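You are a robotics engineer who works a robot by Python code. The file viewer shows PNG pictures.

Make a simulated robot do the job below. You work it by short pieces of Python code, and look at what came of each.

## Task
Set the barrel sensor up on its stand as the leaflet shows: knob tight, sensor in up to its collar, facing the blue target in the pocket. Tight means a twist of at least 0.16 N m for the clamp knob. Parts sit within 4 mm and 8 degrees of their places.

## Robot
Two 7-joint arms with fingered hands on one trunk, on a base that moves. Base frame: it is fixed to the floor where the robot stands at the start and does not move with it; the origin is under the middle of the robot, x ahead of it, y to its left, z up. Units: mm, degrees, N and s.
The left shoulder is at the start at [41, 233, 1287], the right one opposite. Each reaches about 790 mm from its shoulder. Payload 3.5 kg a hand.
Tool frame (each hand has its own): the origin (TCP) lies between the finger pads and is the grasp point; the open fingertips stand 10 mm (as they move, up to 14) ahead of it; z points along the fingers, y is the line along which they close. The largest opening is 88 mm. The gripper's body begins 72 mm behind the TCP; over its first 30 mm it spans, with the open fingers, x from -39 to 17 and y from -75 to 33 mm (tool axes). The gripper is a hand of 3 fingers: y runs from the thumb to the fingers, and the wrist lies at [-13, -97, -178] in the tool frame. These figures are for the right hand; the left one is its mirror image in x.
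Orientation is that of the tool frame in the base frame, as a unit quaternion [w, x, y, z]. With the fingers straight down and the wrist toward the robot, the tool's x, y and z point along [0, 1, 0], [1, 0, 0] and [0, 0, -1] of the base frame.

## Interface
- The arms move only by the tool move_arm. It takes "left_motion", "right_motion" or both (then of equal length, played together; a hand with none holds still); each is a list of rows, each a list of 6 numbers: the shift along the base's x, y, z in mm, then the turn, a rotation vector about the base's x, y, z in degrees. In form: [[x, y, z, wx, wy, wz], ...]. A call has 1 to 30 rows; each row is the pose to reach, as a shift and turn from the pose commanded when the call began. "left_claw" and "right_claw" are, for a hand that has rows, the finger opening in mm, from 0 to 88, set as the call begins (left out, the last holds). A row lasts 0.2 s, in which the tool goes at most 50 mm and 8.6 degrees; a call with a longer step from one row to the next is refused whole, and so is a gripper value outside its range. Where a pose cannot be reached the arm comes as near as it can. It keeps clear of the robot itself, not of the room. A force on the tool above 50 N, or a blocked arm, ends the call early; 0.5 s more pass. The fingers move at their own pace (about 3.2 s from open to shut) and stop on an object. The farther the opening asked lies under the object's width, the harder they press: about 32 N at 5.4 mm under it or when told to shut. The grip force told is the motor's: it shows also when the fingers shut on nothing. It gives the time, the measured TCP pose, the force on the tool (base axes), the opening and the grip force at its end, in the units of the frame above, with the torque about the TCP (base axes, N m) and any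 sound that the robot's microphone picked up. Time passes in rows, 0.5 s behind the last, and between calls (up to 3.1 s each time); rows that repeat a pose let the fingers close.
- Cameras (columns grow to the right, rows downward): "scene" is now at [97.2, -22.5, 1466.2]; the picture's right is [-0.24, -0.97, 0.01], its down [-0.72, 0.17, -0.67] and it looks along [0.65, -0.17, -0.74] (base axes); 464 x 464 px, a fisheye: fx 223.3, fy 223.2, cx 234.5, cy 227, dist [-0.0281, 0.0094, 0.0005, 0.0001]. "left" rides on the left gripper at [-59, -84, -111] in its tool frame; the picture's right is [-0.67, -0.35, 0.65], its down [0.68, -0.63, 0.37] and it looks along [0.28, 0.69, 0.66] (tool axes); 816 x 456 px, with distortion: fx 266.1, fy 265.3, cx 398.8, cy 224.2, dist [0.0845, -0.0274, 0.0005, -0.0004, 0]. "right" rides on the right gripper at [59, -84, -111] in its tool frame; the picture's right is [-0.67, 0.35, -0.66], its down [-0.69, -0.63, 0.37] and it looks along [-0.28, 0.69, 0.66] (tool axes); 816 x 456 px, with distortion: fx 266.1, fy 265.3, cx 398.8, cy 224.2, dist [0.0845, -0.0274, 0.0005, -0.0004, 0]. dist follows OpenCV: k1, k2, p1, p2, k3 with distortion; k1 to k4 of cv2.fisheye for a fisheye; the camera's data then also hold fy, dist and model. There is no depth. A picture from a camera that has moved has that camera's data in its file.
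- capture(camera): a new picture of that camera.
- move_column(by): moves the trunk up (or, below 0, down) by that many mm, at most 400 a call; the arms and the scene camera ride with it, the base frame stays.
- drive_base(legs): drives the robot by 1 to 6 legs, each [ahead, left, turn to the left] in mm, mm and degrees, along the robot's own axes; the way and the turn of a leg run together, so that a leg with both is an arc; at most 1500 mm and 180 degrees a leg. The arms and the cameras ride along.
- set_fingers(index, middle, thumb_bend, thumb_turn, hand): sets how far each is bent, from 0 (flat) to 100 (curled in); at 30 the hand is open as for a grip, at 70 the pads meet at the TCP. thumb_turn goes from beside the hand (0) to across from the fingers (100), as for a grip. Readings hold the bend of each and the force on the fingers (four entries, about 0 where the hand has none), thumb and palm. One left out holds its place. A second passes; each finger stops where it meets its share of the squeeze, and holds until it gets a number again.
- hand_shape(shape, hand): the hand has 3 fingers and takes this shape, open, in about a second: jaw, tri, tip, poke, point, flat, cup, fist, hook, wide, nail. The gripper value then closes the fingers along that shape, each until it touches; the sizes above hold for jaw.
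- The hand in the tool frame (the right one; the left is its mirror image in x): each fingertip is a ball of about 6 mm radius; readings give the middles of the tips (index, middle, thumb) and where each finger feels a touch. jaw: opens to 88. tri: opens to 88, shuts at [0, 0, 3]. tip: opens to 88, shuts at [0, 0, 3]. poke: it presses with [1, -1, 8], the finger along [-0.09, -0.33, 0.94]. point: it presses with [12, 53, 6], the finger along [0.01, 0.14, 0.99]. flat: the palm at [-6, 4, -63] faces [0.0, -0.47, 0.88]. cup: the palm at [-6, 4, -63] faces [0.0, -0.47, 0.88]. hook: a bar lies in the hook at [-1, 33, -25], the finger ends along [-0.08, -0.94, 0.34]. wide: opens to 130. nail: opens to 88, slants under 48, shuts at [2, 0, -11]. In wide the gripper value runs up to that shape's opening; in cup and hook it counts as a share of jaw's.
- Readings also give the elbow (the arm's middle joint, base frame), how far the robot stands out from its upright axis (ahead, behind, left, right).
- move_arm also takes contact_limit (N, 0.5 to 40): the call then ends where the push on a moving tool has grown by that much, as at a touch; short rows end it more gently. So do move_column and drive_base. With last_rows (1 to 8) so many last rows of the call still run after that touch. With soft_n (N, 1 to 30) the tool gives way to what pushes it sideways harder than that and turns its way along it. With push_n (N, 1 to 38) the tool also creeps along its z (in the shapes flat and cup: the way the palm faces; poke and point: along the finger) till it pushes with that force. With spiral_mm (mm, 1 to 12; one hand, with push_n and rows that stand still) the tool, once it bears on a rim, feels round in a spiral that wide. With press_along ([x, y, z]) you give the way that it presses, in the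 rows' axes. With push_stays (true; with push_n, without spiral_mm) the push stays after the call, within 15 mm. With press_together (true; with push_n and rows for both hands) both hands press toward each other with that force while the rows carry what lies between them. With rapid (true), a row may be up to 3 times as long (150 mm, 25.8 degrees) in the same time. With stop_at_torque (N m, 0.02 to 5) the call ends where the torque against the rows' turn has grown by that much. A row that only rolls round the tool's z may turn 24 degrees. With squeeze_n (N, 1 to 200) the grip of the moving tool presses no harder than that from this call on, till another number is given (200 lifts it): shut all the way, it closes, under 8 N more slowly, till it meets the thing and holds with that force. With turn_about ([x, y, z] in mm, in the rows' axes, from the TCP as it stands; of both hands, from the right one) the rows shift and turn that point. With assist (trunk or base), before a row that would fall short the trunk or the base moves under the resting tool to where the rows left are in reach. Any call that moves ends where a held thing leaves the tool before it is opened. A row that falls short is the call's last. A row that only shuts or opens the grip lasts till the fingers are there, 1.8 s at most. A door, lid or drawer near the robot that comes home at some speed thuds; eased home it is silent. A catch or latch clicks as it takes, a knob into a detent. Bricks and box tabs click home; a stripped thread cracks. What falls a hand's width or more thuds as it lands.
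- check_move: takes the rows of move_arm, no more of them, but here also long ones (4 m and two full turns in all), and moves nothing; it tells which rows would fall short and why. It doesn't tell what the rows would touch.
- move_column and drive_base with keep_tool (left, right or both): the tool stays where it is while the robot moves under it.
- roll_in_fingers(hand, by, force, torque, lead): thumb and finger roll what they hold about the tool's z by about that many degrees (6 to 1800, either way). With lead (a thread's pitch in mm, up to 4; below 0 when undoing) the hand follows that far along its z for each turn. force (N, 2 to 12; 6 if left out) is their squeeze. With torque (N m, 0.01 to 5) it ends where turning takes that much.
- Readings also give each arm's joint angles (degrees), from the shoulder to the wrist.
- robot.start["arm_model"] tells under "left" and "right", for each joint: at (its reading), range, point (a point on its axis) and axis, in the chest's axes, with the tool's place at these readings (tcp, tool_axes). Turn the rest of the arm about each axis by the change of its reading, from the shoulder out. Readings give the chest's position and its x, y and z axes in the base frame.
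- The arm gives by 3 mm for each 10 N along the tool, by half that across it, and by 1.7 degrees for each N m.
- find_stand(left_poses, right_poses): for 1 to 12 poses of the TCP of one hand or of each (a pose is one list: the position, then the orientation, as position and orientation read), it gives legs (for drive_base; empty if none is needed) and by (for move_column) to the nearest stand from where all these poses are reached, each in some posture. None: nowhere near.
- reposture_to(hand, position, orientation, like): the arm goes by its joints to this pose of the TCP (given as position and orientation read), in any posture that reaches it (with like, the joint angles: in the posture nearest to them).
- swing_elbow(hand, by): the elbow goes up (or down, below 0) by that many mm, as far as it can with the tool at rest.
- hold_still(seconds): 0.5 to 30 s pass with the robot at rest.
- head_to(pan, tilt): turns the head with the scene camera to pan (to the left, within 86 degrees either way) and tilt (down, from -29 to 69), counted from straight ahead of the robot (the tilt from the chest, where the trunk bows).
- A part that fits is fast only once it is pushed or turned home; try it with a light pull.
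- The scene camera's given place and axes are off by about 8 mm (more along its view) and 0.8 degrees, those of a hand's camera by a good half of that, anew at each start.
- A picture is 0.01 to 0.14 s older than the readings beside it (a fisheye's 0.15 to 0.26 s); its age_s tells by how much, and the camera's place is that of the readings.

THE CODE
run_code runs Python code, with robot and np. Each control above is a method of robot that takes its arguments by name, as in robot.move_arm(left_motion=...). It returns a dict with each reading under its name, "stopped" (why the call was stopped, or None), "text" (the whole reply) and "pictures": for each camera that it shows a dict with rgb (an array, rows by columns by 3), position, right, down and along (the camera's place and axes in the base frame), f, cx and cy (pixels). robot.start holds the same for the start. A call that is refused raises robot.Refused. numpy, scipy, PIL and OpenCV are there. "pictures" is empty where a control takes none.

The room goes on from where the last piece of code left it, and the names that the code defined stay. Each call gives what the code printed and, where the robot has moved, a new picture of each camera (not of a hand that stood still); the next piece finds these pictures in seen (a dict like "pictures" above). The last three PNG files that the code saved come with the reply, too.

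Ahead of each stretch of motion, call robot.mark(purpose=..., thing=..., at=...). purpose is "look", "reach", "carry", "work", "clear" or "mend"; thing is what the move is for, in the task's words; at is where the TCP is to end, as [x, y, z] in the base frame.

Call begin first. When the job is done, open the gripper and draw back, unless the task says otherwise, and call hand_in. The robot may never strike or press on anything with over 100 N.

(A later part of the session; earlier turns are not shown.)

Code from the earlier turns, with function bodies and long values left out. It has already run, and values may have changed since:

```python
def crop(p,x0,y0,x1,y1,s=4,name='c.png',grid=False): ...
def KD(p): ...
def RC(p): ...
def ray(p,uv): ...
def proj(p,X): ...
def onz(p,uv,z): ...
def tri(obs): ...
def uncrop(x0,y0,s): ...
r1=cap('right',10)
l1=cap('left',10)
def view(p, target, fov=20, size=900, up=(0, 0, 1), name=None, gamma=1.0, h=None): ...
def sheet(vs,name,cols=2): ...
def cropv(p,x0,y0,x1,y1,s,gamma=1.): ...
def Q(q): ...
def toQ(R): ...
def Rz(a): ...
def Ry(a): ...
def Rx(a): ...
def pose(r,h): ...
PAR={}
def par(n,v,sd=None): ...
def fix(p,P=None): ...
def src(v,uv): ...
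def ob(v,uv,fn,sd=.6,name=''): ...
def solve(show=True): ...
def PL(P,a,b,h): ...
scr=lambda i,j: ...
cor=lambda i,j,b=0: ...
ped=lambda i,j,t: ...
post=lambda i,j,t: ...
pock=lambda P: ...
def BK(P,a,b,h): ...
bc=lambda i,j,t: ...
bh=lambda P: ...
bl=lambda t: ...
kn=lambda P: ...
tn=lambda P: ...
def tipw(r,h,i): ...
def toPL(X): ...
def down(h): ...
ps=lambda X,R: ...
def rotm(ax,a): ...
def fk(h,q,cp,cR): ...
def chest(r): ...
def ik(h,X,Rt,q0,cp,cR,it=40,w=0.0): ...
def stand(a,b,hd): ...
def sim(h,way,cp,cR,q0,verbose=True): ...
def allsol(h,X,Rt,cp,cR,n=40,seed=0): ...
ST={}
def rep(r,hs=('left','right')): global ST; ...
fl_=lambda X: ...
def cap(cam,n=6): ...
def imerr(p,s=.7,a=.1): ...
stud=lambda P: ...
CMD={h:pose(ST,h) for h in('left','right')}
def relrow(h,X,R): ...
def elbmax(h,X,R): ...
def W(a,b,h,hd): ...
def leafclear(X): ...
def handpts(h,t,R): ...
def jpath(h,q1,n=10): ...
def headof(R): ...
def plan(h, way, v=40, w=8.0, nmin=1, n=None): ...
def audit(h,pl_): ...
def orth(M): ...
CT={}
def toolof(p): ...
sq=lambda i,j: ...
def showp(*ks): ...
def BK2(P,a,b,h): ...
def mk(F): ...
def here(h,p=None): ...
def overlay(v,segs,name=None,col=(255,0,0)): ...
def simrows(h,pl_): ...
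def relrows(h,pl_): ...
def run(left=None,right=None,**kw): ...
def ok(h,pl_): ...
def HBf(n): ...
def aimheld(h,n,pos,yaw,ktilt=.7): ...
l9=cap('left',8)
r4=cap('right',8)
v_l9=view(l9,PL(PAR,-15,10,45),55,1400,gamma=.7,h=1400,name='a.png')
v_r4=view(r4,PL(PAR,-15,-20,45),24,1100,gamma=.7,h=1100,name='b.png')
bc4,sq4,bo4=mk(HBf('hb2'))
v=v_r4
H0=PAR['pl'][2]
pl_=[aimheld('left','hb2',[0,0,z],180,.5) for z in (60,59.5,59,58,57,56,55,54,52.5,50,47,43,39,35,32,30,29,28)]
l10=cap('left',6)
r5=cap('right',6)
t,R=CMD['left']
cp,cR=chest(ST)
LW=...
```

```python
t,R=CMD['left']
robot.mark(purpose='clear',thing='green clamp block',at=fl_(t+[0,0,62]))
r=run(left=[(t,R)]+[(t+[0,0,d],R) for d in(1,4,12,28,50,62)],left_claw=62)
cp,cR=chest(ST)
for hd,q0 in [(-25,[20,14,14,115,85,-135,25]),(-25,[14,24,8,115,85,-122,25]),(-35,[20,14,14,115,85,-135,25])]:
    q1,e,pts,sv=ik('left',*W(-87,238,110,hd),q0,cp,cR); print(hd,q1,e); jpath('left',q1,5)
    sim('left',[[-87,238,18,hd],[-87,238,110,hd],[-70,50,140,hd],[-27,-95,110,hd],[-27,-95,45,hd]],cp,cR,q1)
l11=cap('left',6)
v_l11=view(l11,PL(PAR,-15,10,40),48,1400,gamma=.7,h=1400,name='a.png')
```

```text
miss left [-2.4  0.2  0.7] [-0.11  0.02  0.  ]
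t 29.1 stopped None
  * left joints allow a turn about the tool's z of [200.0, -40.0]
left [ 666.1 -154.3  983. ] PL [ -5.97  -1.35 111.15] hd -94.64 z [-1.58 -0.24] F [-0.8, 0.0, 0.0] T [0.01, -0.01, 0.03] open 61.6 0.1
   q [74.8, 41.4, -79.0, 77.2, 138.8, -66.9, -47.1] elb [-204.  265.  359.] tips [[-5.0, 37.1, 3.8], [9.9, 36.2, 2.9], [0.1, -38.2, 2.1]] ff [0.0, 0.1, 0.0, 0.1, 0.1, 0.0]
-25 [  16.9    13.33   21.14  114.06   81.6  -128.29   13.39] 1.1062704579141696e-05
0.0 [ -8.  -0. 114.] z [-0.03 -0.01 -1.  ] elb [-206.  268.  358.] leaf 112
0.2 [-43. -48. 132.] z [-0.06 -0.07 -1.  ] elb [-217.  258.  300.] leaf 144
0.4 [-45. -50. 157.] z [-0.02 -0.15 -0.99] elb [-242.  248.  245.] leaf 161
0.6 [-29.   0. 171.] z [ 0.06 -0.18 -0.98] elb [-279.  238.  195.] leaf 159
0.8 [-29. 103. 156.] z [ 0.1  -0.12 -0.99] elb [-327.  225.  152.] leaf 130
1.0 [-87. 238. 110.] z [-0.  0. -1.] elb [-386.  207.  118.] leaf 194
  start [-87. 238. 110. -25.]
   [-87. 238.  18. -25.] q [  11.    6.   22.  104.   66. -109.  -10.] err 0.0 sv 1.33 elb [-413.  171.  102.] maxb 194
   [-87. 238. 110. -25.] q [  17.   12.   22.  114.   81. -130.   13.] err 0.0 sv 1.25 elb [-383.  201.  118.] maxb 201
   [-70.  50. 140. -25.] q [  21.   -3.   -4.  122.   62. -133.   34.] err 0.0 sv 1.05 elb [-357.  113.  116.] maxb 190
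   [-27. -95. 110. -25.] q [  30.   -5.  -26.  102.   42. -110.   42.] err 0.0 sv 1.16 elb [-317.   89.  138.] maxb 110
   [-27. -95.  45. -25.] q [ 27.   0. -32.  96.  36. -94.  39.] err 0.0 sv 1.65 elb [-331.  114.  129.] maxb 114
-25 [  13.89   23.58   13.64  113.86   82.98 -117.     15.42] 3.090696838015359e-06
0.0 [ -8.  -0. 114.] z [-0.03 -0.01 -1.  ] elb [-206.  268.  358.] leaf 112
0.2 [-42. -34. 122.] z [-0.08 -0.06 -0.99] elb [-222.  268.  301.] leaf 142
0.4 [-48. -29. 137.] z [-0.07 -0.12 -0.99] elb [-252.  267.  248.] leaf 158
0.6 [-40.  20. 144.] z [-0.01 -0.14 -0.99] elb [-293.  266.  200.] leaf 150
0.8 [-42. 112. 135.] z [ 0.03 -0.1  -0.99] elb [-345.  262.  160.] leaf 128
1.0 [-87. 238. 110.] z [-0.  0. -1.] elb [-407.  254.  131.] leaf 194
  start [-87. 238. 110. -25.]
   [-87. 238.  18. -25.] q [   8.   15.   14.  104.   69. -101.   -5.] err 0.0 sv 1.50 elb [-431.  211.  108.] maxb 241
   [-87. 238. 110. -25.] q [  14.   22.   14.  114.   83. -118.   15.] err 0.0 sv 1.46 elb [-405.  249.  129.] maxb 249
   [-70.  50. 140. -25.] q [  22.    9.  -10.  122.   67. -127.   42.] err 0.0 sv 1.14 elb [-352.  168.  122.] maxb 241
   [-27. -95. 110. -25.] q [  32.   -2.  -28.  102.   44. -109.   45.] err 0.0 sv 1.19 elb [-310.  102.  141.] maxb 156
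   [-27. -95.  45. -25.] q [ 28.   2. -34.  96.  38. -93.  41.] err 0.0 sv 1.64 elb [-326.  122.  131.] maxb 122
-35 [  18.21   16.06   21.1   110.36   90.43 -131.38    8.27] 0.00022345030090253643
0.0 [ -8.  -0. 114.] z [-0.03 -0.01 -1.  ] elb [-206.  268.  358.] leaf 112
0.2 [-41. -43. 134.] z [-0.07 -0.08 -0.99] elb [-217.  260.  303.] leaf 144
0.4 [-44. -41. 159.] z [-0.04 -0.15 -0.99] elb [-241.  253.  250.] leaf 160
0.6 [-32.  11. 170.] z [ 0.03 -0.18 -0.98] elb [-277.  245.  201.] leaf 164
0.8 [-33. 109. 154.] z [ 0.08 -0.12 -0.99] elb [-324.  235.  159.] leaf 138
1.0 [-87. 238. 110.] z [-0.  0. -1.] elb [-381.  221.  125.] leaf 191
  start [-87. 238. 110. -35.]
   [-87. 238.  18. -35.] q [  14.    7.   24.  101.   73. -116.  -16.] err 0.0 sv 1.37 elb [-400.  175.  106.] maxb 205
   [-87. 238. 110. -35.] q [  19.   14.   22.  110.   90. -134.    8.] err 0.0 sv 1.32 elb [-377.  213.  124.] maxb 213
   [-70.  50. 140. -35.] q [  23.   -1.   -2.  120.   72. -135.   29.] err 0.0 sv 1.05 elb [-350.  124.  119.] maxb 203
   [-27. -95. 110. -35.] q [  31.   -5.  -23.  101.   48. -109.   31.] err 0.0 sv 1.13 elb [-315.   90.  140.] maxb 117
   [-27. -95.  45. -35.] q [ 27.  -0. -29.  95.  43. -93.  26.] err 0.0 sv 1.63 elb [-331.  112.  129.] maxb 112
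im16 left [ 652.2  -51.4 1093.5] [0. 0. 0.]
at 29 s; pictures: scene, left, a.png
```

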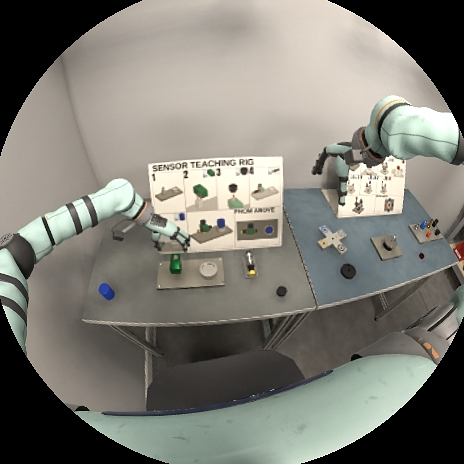

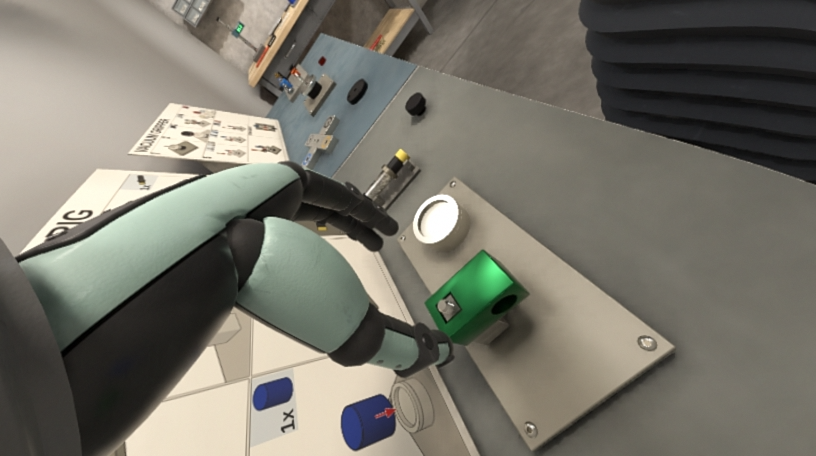

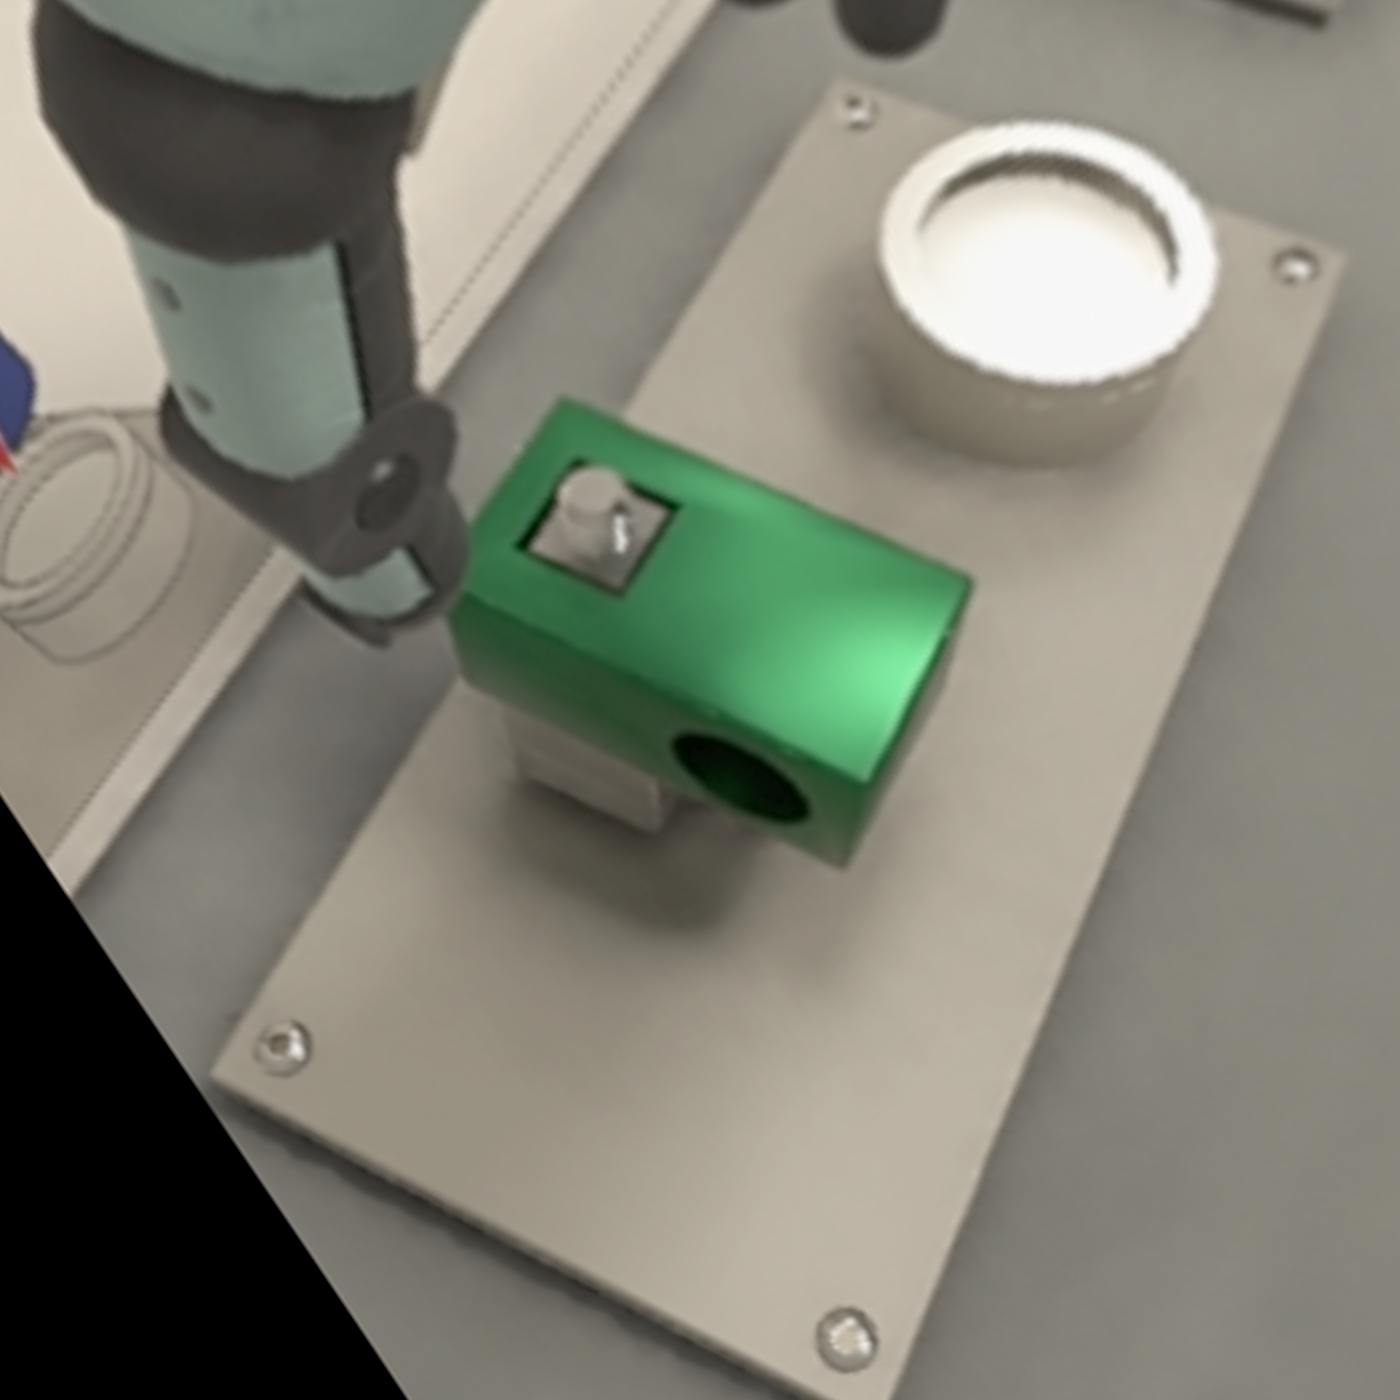

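```python
def camat(h,X,R):
    c,M=CT[h]; p=dict(l1 if h=='left' else r1); p.pop('id'); p['position']=X+R@c; p['right'],p['down'],p['along']=(R@M).T; return fix(p)
X,R=W(-87,238,110,-35)
print(proj(camat('left',X,R),[PL(PAR,0,0,66),PL(PAR,-27,15,43),PL(PAR,-27,100,43),bl(1)(PAR)]))
q1,e,pts,sv=ik('left',X,R,[16,20,17,110,90,-126,8],cp,cR); print(q1,toPL(pts[3]))
robot.mark(purpose='clear',thing='green clamp block',at=fl_(X))
r=robot.reposture_to(hand='left',position=fl_(X),orientation=toQ(R),like=fl_(q1)); rep(r); CMD['left']=(X,R)
cp,cR=chest(ST)
for hd,q0 in [(40,[5,35,-15,130,70,-95,30]),(60,[10,35,-15,120,80,-95,10]),(40,[15,45,-35,130,70,-85,40])]:
    q1,e,pts,sv=ik('right',*W(-117,-303,60,hd),q0,cp,cR); print(hd,q1,e); jpath('right',q1,5)
    sim('right',[[-117,-303,5,hd],[-117,-303,100,hd],[0,0,110,hd],[0,0,72,hd],[0,0,72,hd-60],[0,0,72,hd],[0,0,120,hd],[-35,-223,100,90],[-35,-223,15,90],[-35,-223,100,90],[-90,0,120,30],[-27,90,100,0],[-27,90,42,0],[-27,30,42,0]],cp,cR,q1)
```

```text
[[453.57  34.3 ]
 [484.08  56.19]
 [455.57 134.62]
 [473.76 301.68]]
[  16.77   20.4    17.69  110.26   90.69 -125.76    8.19] [-390.34  240.62  129.66]
t 31.8 stopped None
left [674.2  98.1 981.1] PL [-86.43 238.02 109.25] hd -34.92 z [ 0.03 -0.11] F [0.7, -0.4, 0.3] T [0.0, 0.02, 0.0] open 62.1 0.1
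   q [15.5, 24.9, 14.6, 110.6, 91.4, -120.4, 8.4] elb [-400.  258.  133.] tips [[-5.0, 37.1, 3.8], [9.9, 36.2, 2.9], [0.1, -38.2, 2.1]] ff [0.0, 0.0, 0.0, 0.0, 0.0, 0.1]
right [ 489.  -460.  1221.7] PL [ -65.3  -349.63  349.85] hd 7.50 z [0.09 0.07] F [0.1, 0.5, -0.1] T [0.02, 0.02, 0.0] open 87.7 0.0
   q [1.9, 131.0, 15.1, 131.7, 112.9, -56.6, 73.5] elb [-362. -570.  595.] tips [[5.2, 48.7, 1.6], [-8.7, 50.9, 3.4], [-0.3, -50.1, 1.5]] ff [0.1, 0.0, 0.0, 0.0, 0.1, 0.0]
40 [ -4.92  37.58  -9.25 133.23  65.68 -89.92  26.24] 0.01866558654066157
0.0 [ -68. -349.  351.] z [ 0.  0. -1.] elb [-361. -571.  595.] leaf 235
0.2 [ -63. -390.  298.] z [-0.02 -0.   -1.  ] elb [-353. -625.  510.] leaf 207
0.4 [ -66. -407.  231.] z [-0.03 -0.   -1.  ] elb [-354. -650.  412.] leaf 180
0.6 [ -78. -397.  161.] z [-0.04 -0.   -1.  ] elb [-365. -642.  312.] leaf 155
0.8 [ -97. -361.  100.] z [-0.03 -0.   -1.  ] elb [-382. -602.  221.] leaf 142
1.0 [-117. -303.   60.] z [-0. -0. -1.] elb [-405. -535.  149.] leaf 144
  start [-116.99 -303.     59.99   40.  ]
   [-117. -303.    5.   40.] q [ -9.  33. -12. 126.  58. -80.  16.] err 0.0 sv 1.30 elb [-428. -518.  137.] maxb -518
   [-117. -303.  100.   40.] q [ -1.  41.  -7. 138.  73. -97.  34.] err 0.0 sv 1.22 elb [-382. -546.  161.] maxb -524
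   [  0.   0. 110.  40.] q [ 44.   5. -36.  90.  49. -99.  51.] err 0.0 sv 1.21 elb [-201. -302.  182.] maxb -302
   [ 0.  0. 72. 40.] q [ 42.   5. -38.  87.  45. -91.  48.] err 0.0 sv 1.79 elb [-210. -309.  173.] maxb -306
   [  0.   0.  72. -20.] q [  42.  -16.  -31.   72.   17. -122.  110.] err 0.0 sv 1.63 elb [-251. -211.  181.] maxb -211
   [ 0.  0. 72. 40.] q [ 46.  11. -46.  87.  49. -87.  54.] err 0.0 sv 1.76 elb [-187. -326.  192.] maxb -228
   [  0.   0. 120.  40.] q [ 50.  11. -42.  91.  55. -96.  58.] err 0.0 sv 1.73 elb [-175. -321.  206.] maxb -321
   [ -35. -223.  100.   90.] q [ 33.  45. -29. 104. 107. -91. -14.] err 0.0 sv 1.67 elb [-225. -516.  220.] maxb -346
   [ -35. -223.   15.   90.] q [ 27.  38. -30.  95.  98. -86. -27.] err 0.0 sv 1.60 elb [-250. -495.  181.] maxb -495
   [ -35. -223.  100.   90.] q [ 33.  45. -29. 104. 107. -91. -14.] err 0.0 sv 1.63 elb [-225. -515.  220.] maxb -501
   [-90.   0. 120.  30.] q [  43.    7.  -50.  108.   52. -118.   86.] err 0.0 sv 1.39 elb [-207. -316.  174.] maxb -316
   [-27.  90. 100.   0.] q [  59.  -13.  -49.   65.   39. -114.  109.] err 0.0 sv 1.50 elb [-205. -195.  235.] maxb -195
   [-27.  90.  42.   0.] q [  59.  -12.  -57.   57.   37. -101.  110.] err 0.0 sv 1.31 elb [-206. -198.  231.] maxb -197
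   [-27.  30.  42.   0.] q [  51.   -1.  -57.   76.   40. -110.  112.] err 0.0 sv 1.52 elb [-197. -260.  200.] maxb -219
60 [ -1.78  39.93  -7.17 127.57  83.1  -90.9    4.76] 0.01244187158012197
0.0 [ -68. -349.  351.] z [ 0.  0. -1.] elb [-361. -571.  595.] leaf 235
0.2 [ -63. -389.  304.] z [-0.03 -0.01 -1.  ] elb [-354. -624.  513.] leaf 210
0.4 [ -66. -408.  241.] z [-0.06 -0.01 -1.  ] elb [-352. -649.  418.] leaf 185
0.6 [ -78. -400.  171.] z [-0.07 -0.02 -1.  ] elb [-358. -643.  321.] leaf 162
0.8 [ -95. -364.  107.] z [-0.05 -0.01 -1.  ] elb [-370. -606.  231.] leaf 152
1.0 [-117. -303.   60.] z [-0. -0. -1.] elb [-386. -543.  158.] leaf 159
  start [-116.99 -303.     59.99   60.  ]
   [-117. -303.    5.   60.] q [ -5.  34.  -9. 120.  76. -85.  -6.] err 0.0 sv 1.48 elb [-408. -521.  139.] maxb -521
   [-117. -303.  100.   60.] q [  2.  44.  -5. 132.  89. -95.  13.] err 0.0 sv 1.44 elb [-366. -558.  174.] maxb -530
   [  0.   0. 110.  60.] q [ 46.   7. -33.  87.  62. -93.  27.] err 0.0 sv 1.43 elb [-190. -314.  191.] maxb -314
   [ 0.  0. 72. 60.] q [ 43.   7. -35.  83.  58. -86.  22.] err 0.0 sv 1.70 elb [-201. -316.  179.] maxb -315
   [ 0.  0. 72.  0.] q [  39.  -10.  -34.   81.   20. -111.   87.] err 0.0 sv 1.77 elb [-249. -241.  165.] maxb -241
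   [ 0.  0. 72. 60.] q [ 46.  11. -41.  83.  61. -82.  25.] err 0.0 sv 1.62 elb [-187. -329.  192.] maxb -258
   [  0.   0. 120.  60.] q [ 50.  12. -38.  88.  66. -90.  31.] err 0.0 sv 1.68 elb [-172. -328.  208.] maxb -328
   [ -35. -223.  100.   90.] q [ 31.  41. -25. 104. 106. -96. -12.] err 0.0 sv 1.73 elb [-230. -505.  206.] maxb -348
   [ -35. -223.   15.   90.] q [ 25.  34. -25.  95.  97. -91. -26.] err 0.0 sv 1.67 elb [-258. -483.  169.] maxb -483
   [ -35. -223.  100.   90.] q [ 31.  41. -25. 104. 106. -97. -12.] err 0.0 sv 1.70 elb [-230. -504.  205.] maxb -489
   [-90.   0. 120.  30.] q [  40.    4.  -47.  108.   49. -119.   82.] err 0.0 sv 1.39 elb [-222. -307.  162.] maxb -307
   [-27.  90. 100.   0.] q [  57.  -14.  -46.   65.   36. -114.  107.] err 0.0 sv 1.50 elb [-212. -192.  229.] maxb -192
   [-27.  90.  42.   0.] q [  57.  -13.  -55.   57.   35. -101.  108.] err 0.0 sv 1.32 elb [-212. -196.  226.] maxb -195
   [-27.  30.  42.   0.] q [  49.   -2.  -55.   76.   38. -110.  110.] err 0.0 sv 1.53 elb [-204. -257.  194.] maxb -218
40 [  0.41  55.82 -21.33 133.59  61.26 -73.92  36.51] 0.01910196351729645
0.0 [ -68. -349.  351.] z [ 0.  0. -1.] elb [-361. -571.  595.] leaf 235
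0.2 [ -61. -390.  299.] z [-0.01 -0.   -1.  ] elb [-354. -618.  527.] leaf 205
0.4 [ -63. -407.  234.] z [-0.03 -0.   -1.  ] elb [-351. -644.  449.] leaf 179
0.6 [ -75. -398.  165.] z [-0.05 -0.01 -1.  ] elb [-353. -649.  367.] leaf 154
0.8 [ -94. -362.  104.] z [-0.04 -0.   -1.  ] elb [-358. -632.  286.] leaf 140
1.0 [-117. -303.   60.] z [-0. -0. -1.] elb [-368. -594.  213.] leaf 144
  start [-116.99 -303.     59.99   40.  ]
   [-117. -303.    5.   40.] q [ -3.  51. -25. 126.  53. -66.  29.] err 0.0 sv 1.24 elb [-386. -578.  190.] maxb -578
   [-117. -303.  100.   40.] q [  3.  59. -18. 138.  68. -79.  42.] err 0.0 sv 1.16 elb [-352. -603.  232.] maxb -584
   [  0.   0. 110.  40.] q [ 50.  12. -45.  91.  54. -94.  58.] err 0.0 sv 1.18 elb [-173. -326.  208.] maxb -326
   [ 0.  0. 72. 40.] q [ 47.  12. -47.  87.  50. -86.  55.] err 0.0 sv 1.74 elb [-183. -329.  196.] maxb -328
   [  0.   0.  72. -20.] q [  45.  -11.  -37.   72.   27. -125.  117.] err 0.0 sv 1.68 elb [-232. -224.  187.] maxb -224
   [ 0.  0. 72. 40.] q [ 50.  14. -51.  87.  52. -84.  58.] err 0.0 sv 1.69 elb [-171. -336.  209.] maxb -241
   [  0.   0. 120.  40.] q [ 54.  15. -48.  91.  58. -93.  62.] err 0.0 sv 1.71 elb [-159. -334.  225.] maxb -334
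   [ -35. -223.  100.   90.] q [ 37.  50. -36. 104. 108. -83. -16.] err 0.0 sv 1.54 elb [-215. -530.  246.] maxb -360
   [ -35. -223.   15.   90.] q [ 30.  43. -37.  95. 100. -77. -28.] err 0.0 sv 1.47 elb [-237. -511.  204.] maxb -511
   [ -35. -223.  100.   90.] q [ 37.  50. -36. 104. 108. -83. -16.] err 0.0 sv 1.50 elb [-216. -530.  246.] maxb -517
   [-90.   0. 120.  30.] q [  48.   12.  -55.  108.   56. -115.   92.] err 0.0 sv 1.39 elb [-182. -328.  197.] maxb -328
   [-27.  90. 100.   0.] q [  62.  -10.  -53.   65.   45. -113.  113.] err 0.0 sv 1.47 elb [-193. -200.  246.] maxb -200
   [-27.  90.  42.   0.] q [  61.  -10.  -61.   58.   42. -101.  113.] err 0.0 sv 1.30 elb [-197. -200.  240.] maxb -200
   [-27.  30.  42.   0.] q [  54.    1.  -61.   76.   45. -109.  115.] err 0.0 sv 1.51 elb [-185. -263.  212.] maxb -222
at 32 s; pictures: scene, left
```

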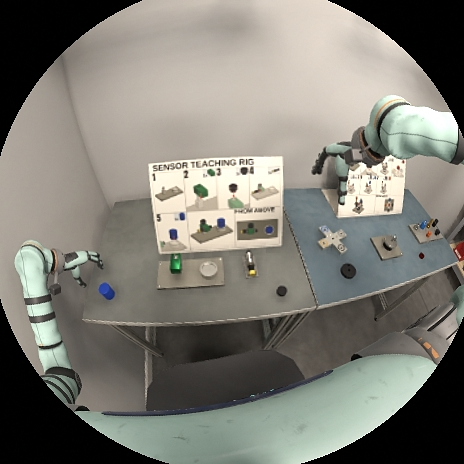

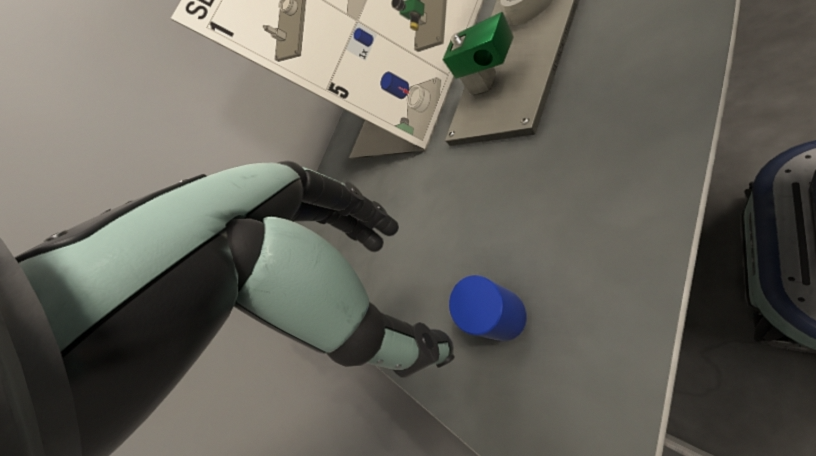

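```python
R=down(H0+60); Xg=kn(PAR)+[0,0,-2.8]-R@np.array([-1,-1.5,0]); X=Xg+[0,0,48]
q1,e,pts,sv=ik('right',X,R,[0,45,-10,127,82,-86,7],cp,cR); print(q1,toPL(pts[3]))
robot.mark(purpose='reach',thing='clamp knob',at=fl_(Xg))
r=robot.reposture_to(hand='right',position=fl_(X),orientation=toQ(R),like=fl_(q1)); rep(r); CMD['right']=(X,R); print(X)
r6=cap('right',8);l12=cap('left',8); print(toolof(r6)[0])
v_r6=view(r6,kn(PAR)-[0,0,8],22,900,gamma=.5,name='a.png')
v_r6b=view(r6,PL(PAR,-20,-130,15),50,1400,h=1200,gamma=.7,name='b.png')
```

```text
[ -1.28  43.86 -10.73 127.03  81.25 -84.99   4.75] [-381.28 -556.89  170.03]
Traceback (most recent call last):
  File "code35", line 5, in <module>
    r=robot.reposture_to(hand='right',position=fl_(X),orientation=toQ(R),like=fl_(q1)); rep(r); CMD['right']=(X,R); print(X)
Refused: it found no way there; nothing moved
at 32 s; pictures: scene
```

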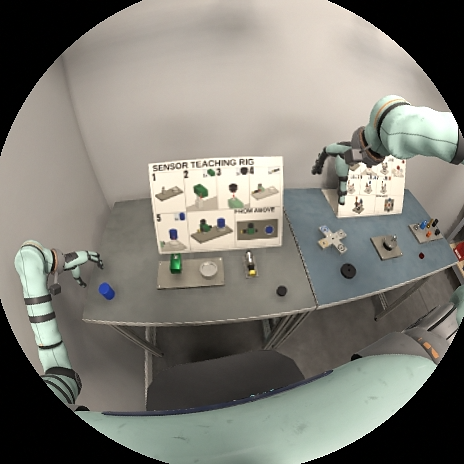

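```python
for hd in (30,60,90):
    seq=[W(-117,-303,55,hd),W(-117,-303,5,hd),W(-117,-303,80,hd),W(0,0,110,110),W(0,0,72,110),W(0,0,72,30),W(0,0,72,-30)]
    print(hd,robot.check_move(right_motion=relrows('right',seq))['text'].split('\n')[0])
q0=np.array(ST['right_joint angles'])
jp=[fk('right',q0+(q1-q0)*s,cp,cR)[:2] for s in np.linspace(0,1,11)[1:]]
print(robot.check_move(right_motion=relrows('right',jp+[W(-117,-303,5,60),W(-117,-303,80,60),W(0,0,110,110),W(0,0,72,110),W(0,0,72,30),W(0,0,72,-30)]))['text'])
```

```text
30 right hand would fall short: row 1, 2, 3, 4, 5, 6, 7 (row 1: joint 1, 2 at its end (1 is at the shoulder); short by 50.0 mm and 3.0 degrees; another posture of the arm reaches the last pose; with assist the robot looks for a place from which the rows are in reach)
60 right hand would fall short: row 1, 2, 3, 4, 5, 6, 7 (row 1: joint 1, 2 at its end (1 is at the shoulder); short by 37.0 mm and 6.0 degrees; another posture of the arm reaches the last pose; with assist the robot looks for a place from which the rows are in reach)
90 right hand would fall short: row 1, 2, 3, 4, 5, 6, 7 (row 1: joint 1, 5 at its end (1 is at the shoulder); short by 63.0 mm and 16.0 degrees; another posture of the arm reaches the last pose; with assist the robot looks for a place from which the rows are in reach)
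every row is in reach
right fingertips at the last pose, as now bent (base frame): [[705.0, -187.0, 944.0], [695.0, -196.0, 943.0], [638.0, -114.0, 945.0]]
at 32 s; pictures: scene
```

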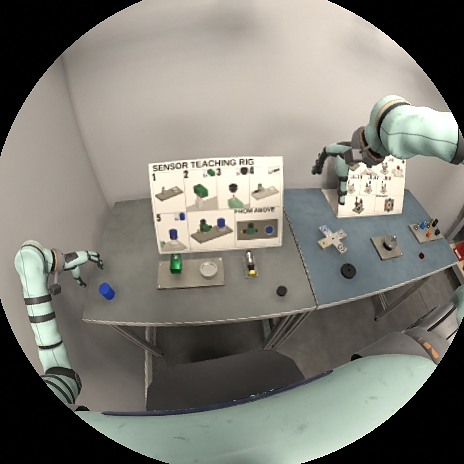

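```python
way=[(jp[i][0],down(headof(jp[i][1]))) for i in (1,3,5,7)]+[(X,R)]
pl_=plan('right',way,v=36); audit('right',pl_)
if ok('right',pl_+[(Xg,R),(X,R),W(0,0,110,110),W(0,0,72,110),W(0,0,72,30),W(0,0,72,-30)]):
    r=run(right=pl_,right_claw=56); print(X)
    r6=cap('right',8);l12=cap('left',8); print(toolof(r6)[0])
    v_r6=view(r6,kn(PAR)-[0,0,8],22,900,gamma=.5,name='a.png')
    v_r6b=view(r6,PL(PAR,-20,-130,15),50,1400,h=1200,gamma=.7,name='b.png')
```

```text
10 rows; leaf 149.0 elbmax 
miss right [-3.1   2.71  1.26] [-0.1   0.05  0.  ]
t 34.8 stopped None
  * right joints allow a turn about the tool's z of [120.0, -250.0]
right [ 454.1 -393.4  927. ] PL [-121.24 -299.39   55.15] hd 60.00 z [-0.05 -0.1 ] F [0.4, 0.8, -0.3] T [0.05, -0.01, 0.01] open 58.4 0.1
   q [3.0, 59.0, -22.1, 128.9, 77.4, -68.2, 9.5] elb [-353. -602.  226.] tips [[5.4, 32.8, 3.8], [-8.9, 34.0, 3.7], [0.8, -34.3, 3.0]] ff [0.1, 0.0, 0.1, 0.0, 0.0, 0.1]
[ 457.2  -396.11  925.74]
im17 right [ 351.4 -402.7 1037.7] [0. 0. 0.]
im18 left [ 576.8  132.8 1093.3] [0. 0. 0.]
[ 452.91 -395.79  927.8 ]
at 35 s; pictures: scene, right, a.png, b.png
```

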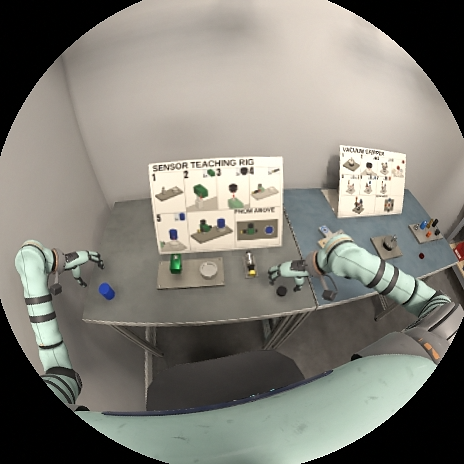

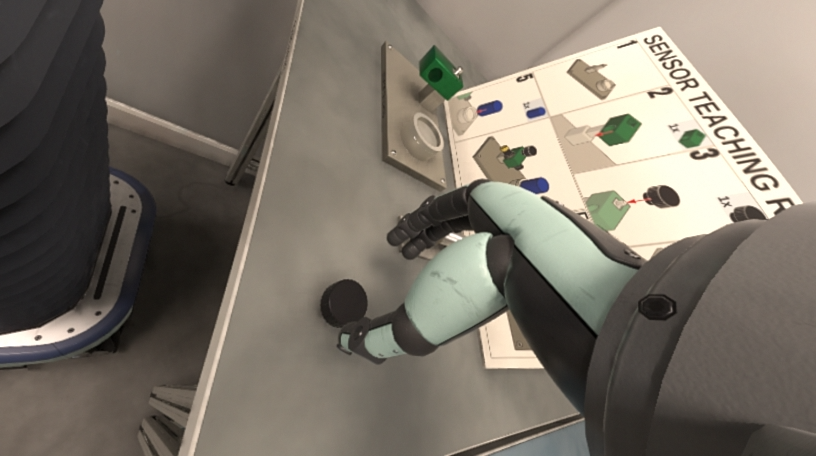

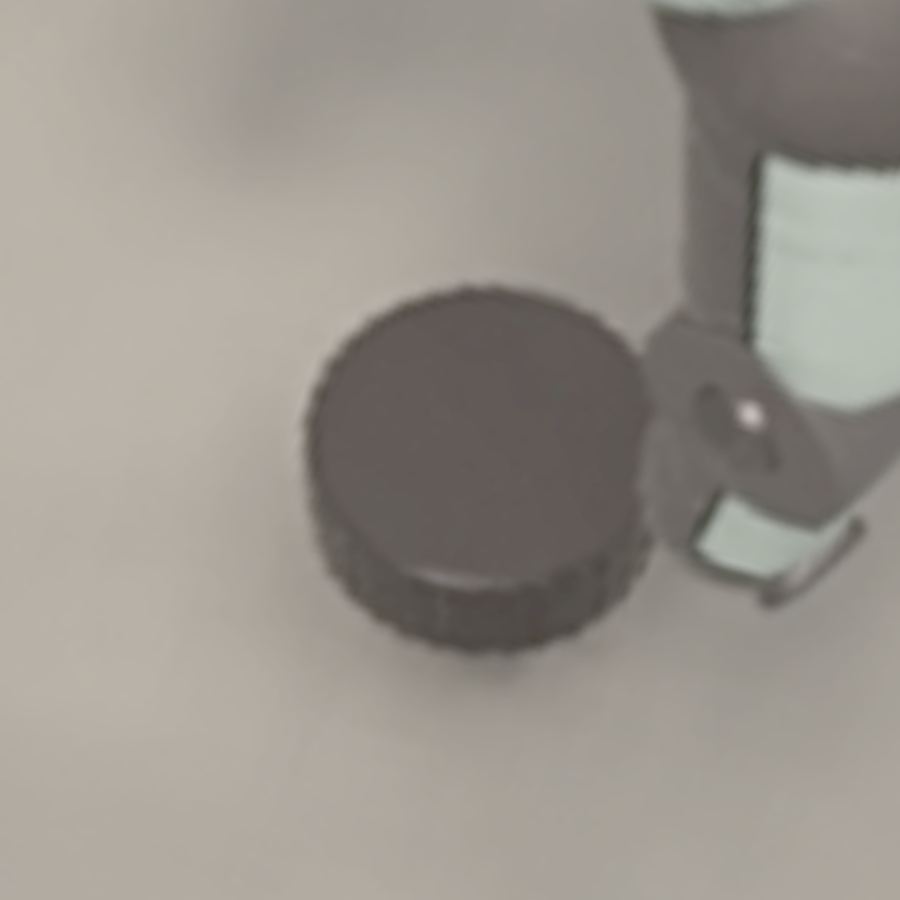

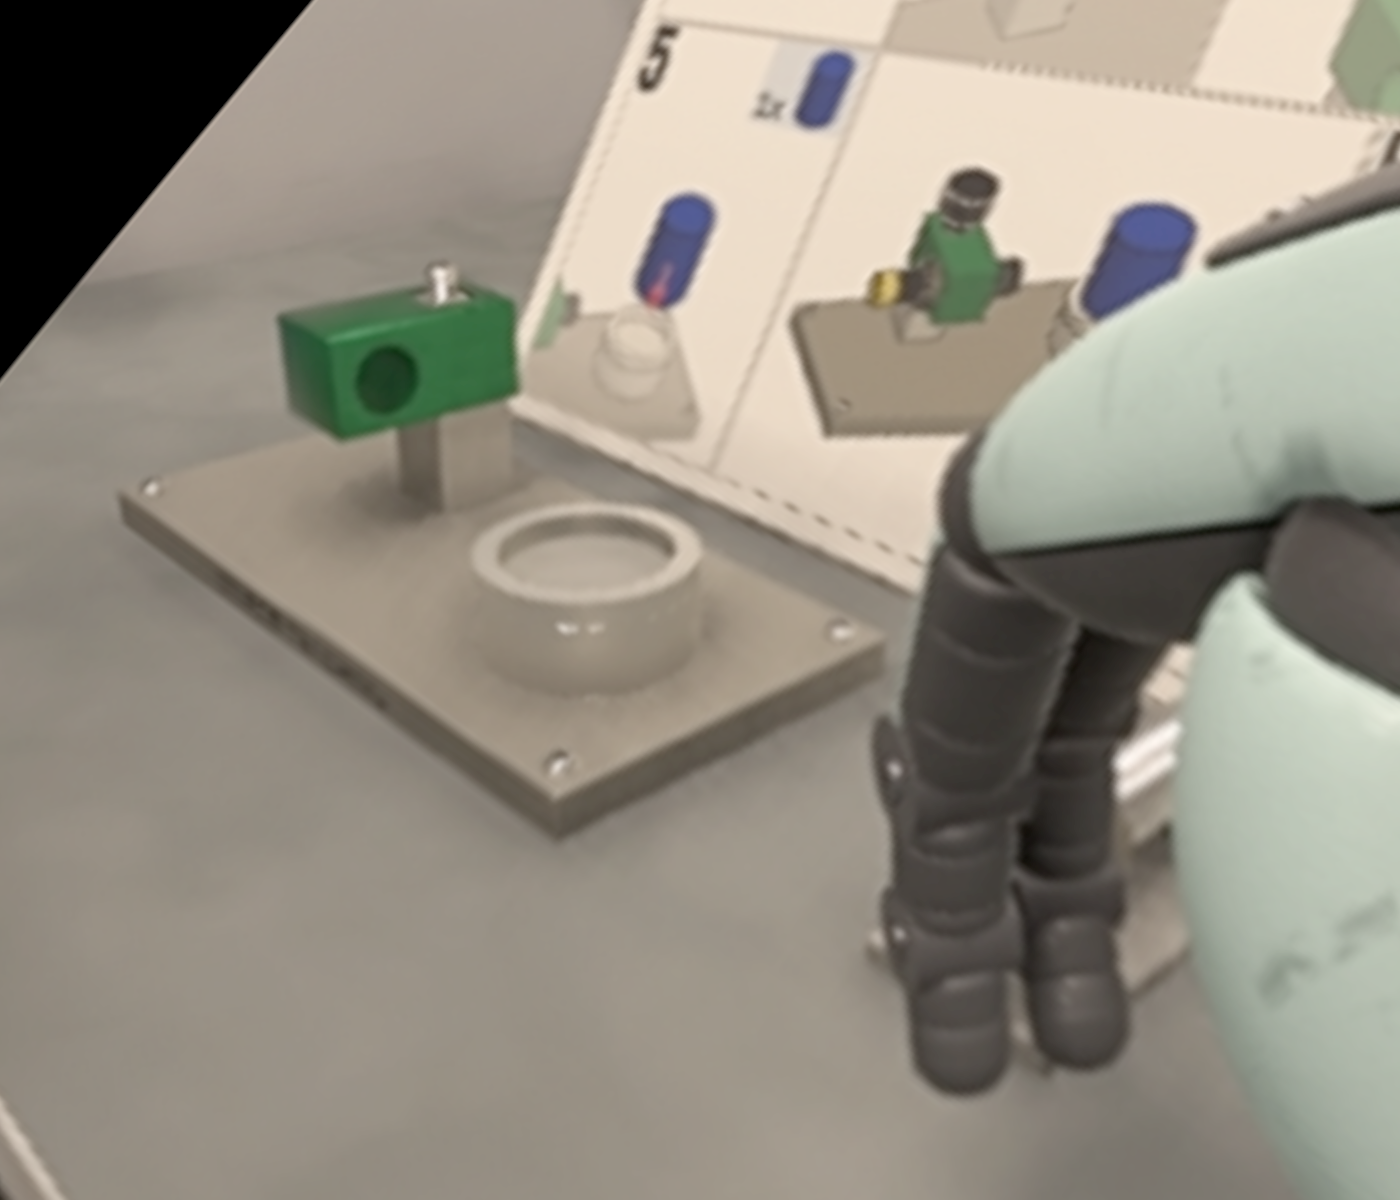

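```python
CT['right']=(np.array([58.9,-84,-111.]),CT['right'][1]);CT['left']=(np.array([-58.9,-84,-111.]),CT['left'][1])
imerr(r6,1,.15);imerr(l11,.7,.15)
par('hb3',[0,0,30,0,0,180.],[1,1,5,1,1,5]);bc5,sq5,bo5=mk(HBf('hb3'))
v=v_r6b
for uv,f in [((152,486),scr(1,2)),((558,763),scr(1,3)),((840,630),scr(0,3)),((117,494),cor(1,2)),((554,803),cor(1,3)),((559,841),cor(1,3,1)),((887,638),cor(0,3)),((587,551),pock),((441,513),ped(-1,-1,0)),((440,268),stud),
  ((276,315),bc5(1,-1,1)),((329,345),bc5(1,1,1)),((341,443),bc5(1,1,0)),((514,302),bc5(-1,1,1)),((520,393),bc5(-1,1,0)),((387,380),bo5(1))]: ob(v,uv,f,.4)
ob(v_r6,(483,433),kn,.4)
t,R_=toolof(r6)
for i,u in enumerate([(961,1046),(1079,1018)]):
    X_=t+R_@np.array(r['right_fingertips'][i]); print(proj(fix(v_r6b),X_),u); ob(v_r6b,u,(lambda P,X=X_:X),1.5,'tip')
v=v_l11
for uv,f in [((856,110),scr(0,3)),((1296,267),scr(1,3)),((283,1048),scr(0,2)),((847,1339),scr(1,2)),((1048,253),pock),((593,491),stud),((563,394),bc5(-1,1,1)),((977,581),bc5(1,1,1)),((870,789),bc5(1,-1,1)),((844,870),bc5(1,-1,0)),((465,683),bc5(-1,-1,0)),((741,778),bo5(-1)),((577,457),sq5(-1,1)),((687,503),sq5(1,1)),((624,599),sq5(1,-1)),((511,547),sq5(-1,-1))]: ob(v,uv,f,.4)
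solve(False);showp('left','right','zt','pl','pt','hb3','knob','stud','bore','pock',r6['id'],l11['id'])
H0=PAR['pl'][2];zt=PAR['zt'][0]
d=np.linalg.norm(kn(PAR)-fix(r6)['position']);print('dia',360/v_r6['f']*d,'head',(655-584)/v_r6['f']*d/np.hypot(*ray(fix(v_r6),(483,620))[:2]))
print('knob in tool',R_.T@(kn(PAR)-t-PAR[r6['id']][:3]),t+PAR[r6['id']][:3])
```

```text
[ 957.02 1036.67] (961, 1046)
[1072.79 1009.26] (1079, 1018)
left [ 1.92  0.65 10.17 -0.1   0.18  0.18]
right [ 4.05 -2.58 -3.27  0.27  0.05 -0.08]
zt [861.06]
pl [ 672.77 -155.25  -20.27]
pt [10.45]
hb3 [  0.4   -0.04  31.24   0.43  -0.61 177.93]
knob [ 457.73 -398.76   19.55]
stud [66.11]
bore [27.2  13.14]
pock [-27.23 -95.14  23.51]
im17 [-0.35  0.41  0.28  0.05  0.04 -0.01]
im16 [-0.62 -0.27  0.49 -0.08  0.09 -0.01]
dia 30.266686234668946 head 12.527724209176265
knob in tool [-5.68  0.4  46.7 ] [ 453.68 -394.56  927.28]
at 35 s; pictures: none, as the robot has not moved
```

```python
R=CMD['right'][1]; CMD['right']=(np.array([453.9,-394.3,927.0]),R)
Xg=kn(PAR)+[0,0,-3.0]-R@np.array([-1,-1.0,0])
pl_=plan('right',[(Xg+[0,0,22],R),(Xg,R)],v=10)
r=run(right=pl_,contact_limit=4,right_claw=48)
r7=cap('right',4); print(toolof(r7)[0],Xg)
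def circ(c,rad,n=(0,0,1),N=48):
    n=np.array(n,float);n/=np.linalg.norm(n);u=np.cross(n,[.3,.5,.1]);u/=np.linalg.norm(u);w=np.cross(n,u);a=np.linspace(0,2*np.pi,N+1)[:,None]
    return np.array(c)+rad*(np.cos(a)*u+np.sin(a)*w)
v=view(r7,kn(PAR)-[0,0,8],34,900,gamma=.5,h=700); overlay(v,[circ(kn(PAR),15.1)],'a.png');
```

```text
miss right [ 0.83  1.05 -0.9 ] [-0.15 -0.05  0.  ]
t 37.3 stopped None
  * right joints allow a turn about the tool's z of [110.0, -240.0]
right [ 458.7 -396.3  876.7] PL [-117.32 -300.27    5.2 ] hd 59.85 z [ 0.05 -0.15] F [0.6, -0.3, 0.6] T [-0.02, -0.01, 0.0] open 46.7 0.1
   q [1.3, 53.4, -24.8, 121.2, 73.0, -63.9, 1.3] elb [-366. -582.  202.] tips [[4.6, 30.3, 2.8], [-8.6, 29.9, 2.8], [-0.5, -30.6, 3.0]] ff [0.0, 0.0, 0.0, 0.0, 0.0, 0.0]
im19 right [ 355.3 -404.9  987.7] [0. 0. 0.]
[ 457.89 -397.09  876.97] [ 457.87 -397.35  877.6 ]
at 37 s; pictures: scene, right, a.png
```

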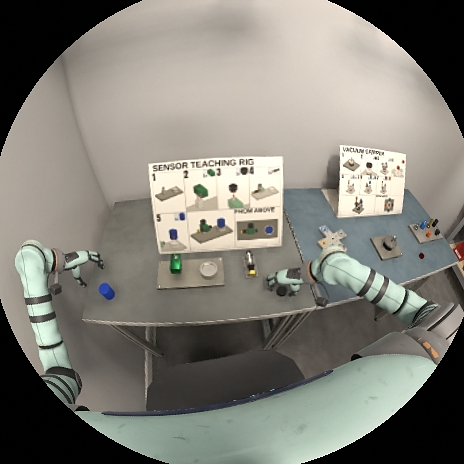

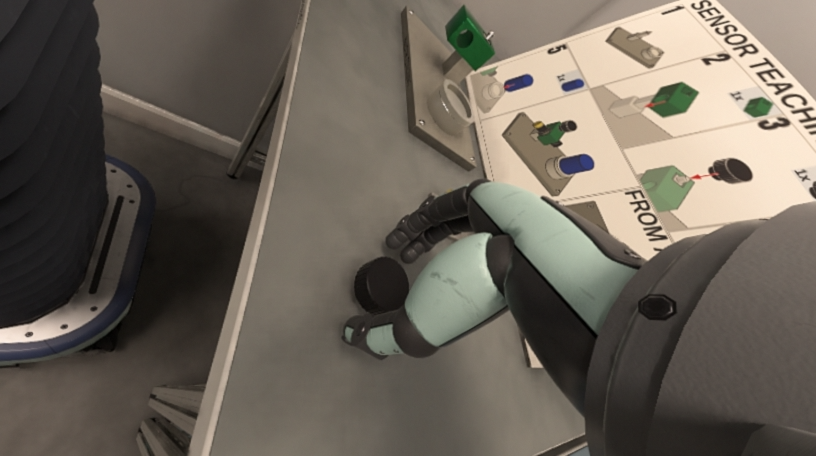

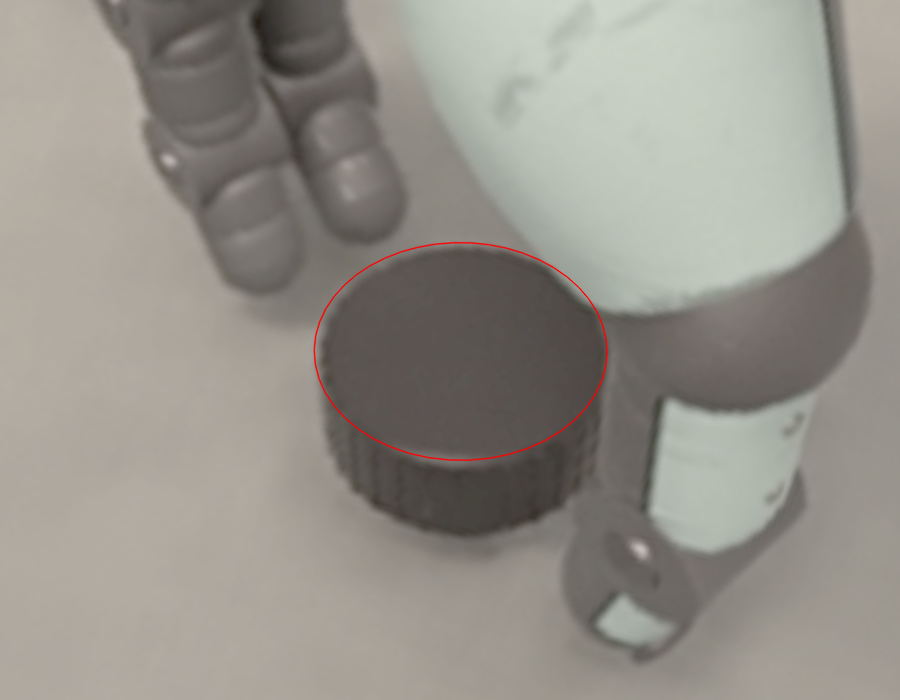

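```python
r=run(right=[CMD['right']]*2,right_claw=0,squeeze_n=22)
r8=cap('right',6)
v_r8=view(r8,kn(PAR)-[0,0,8],34,900,gamma=.5,h=700); overlay(v_r8,[circ(kn(PAR),15.1)],'a.png');
```

```text
miss right [ 0.93  0.95 -0.8 ] [-0.05 -0.1   0.  ]
t 39.4 stopped None
  * left_mean force [-0.02, 0.0, -0.02]
  * right_mean force [-0.06, 0.1, 0.09]
  * right_touch [[3.3, 14.0, 3.0], [-8.6, 14.1, 3.2], [-0.1, -14.0, 2.6]]
  * right joints allow a turn about the tool's z of [110.0, -240.0]
right [ 458.8 -396.4  876.8] PL [-117.19 -300.33    5.3 ] hd 59.85 z [ 0.1  -0.05] F [-0.2, -1.3, 0.0] T [0.04, -0.01, 0.0] open 22.6 17.9
   q [1.3, 53.4, -24.8, 121.3, 73.0, -63.9, 1.3] elb [-366. -582.  202.] tips [[4.4, 16.9, 3.1], [-9.1, 17.6, 2.7], [0.7, -17.6, 1.4]] ff [10.2, 5.5, 0.0, 0.0, 15.4, 0.0]
im20 right [ 355.4 -404.9  987.9] [0. 0. 0.]
at 39 s; pictures: scene, right, a.png
```

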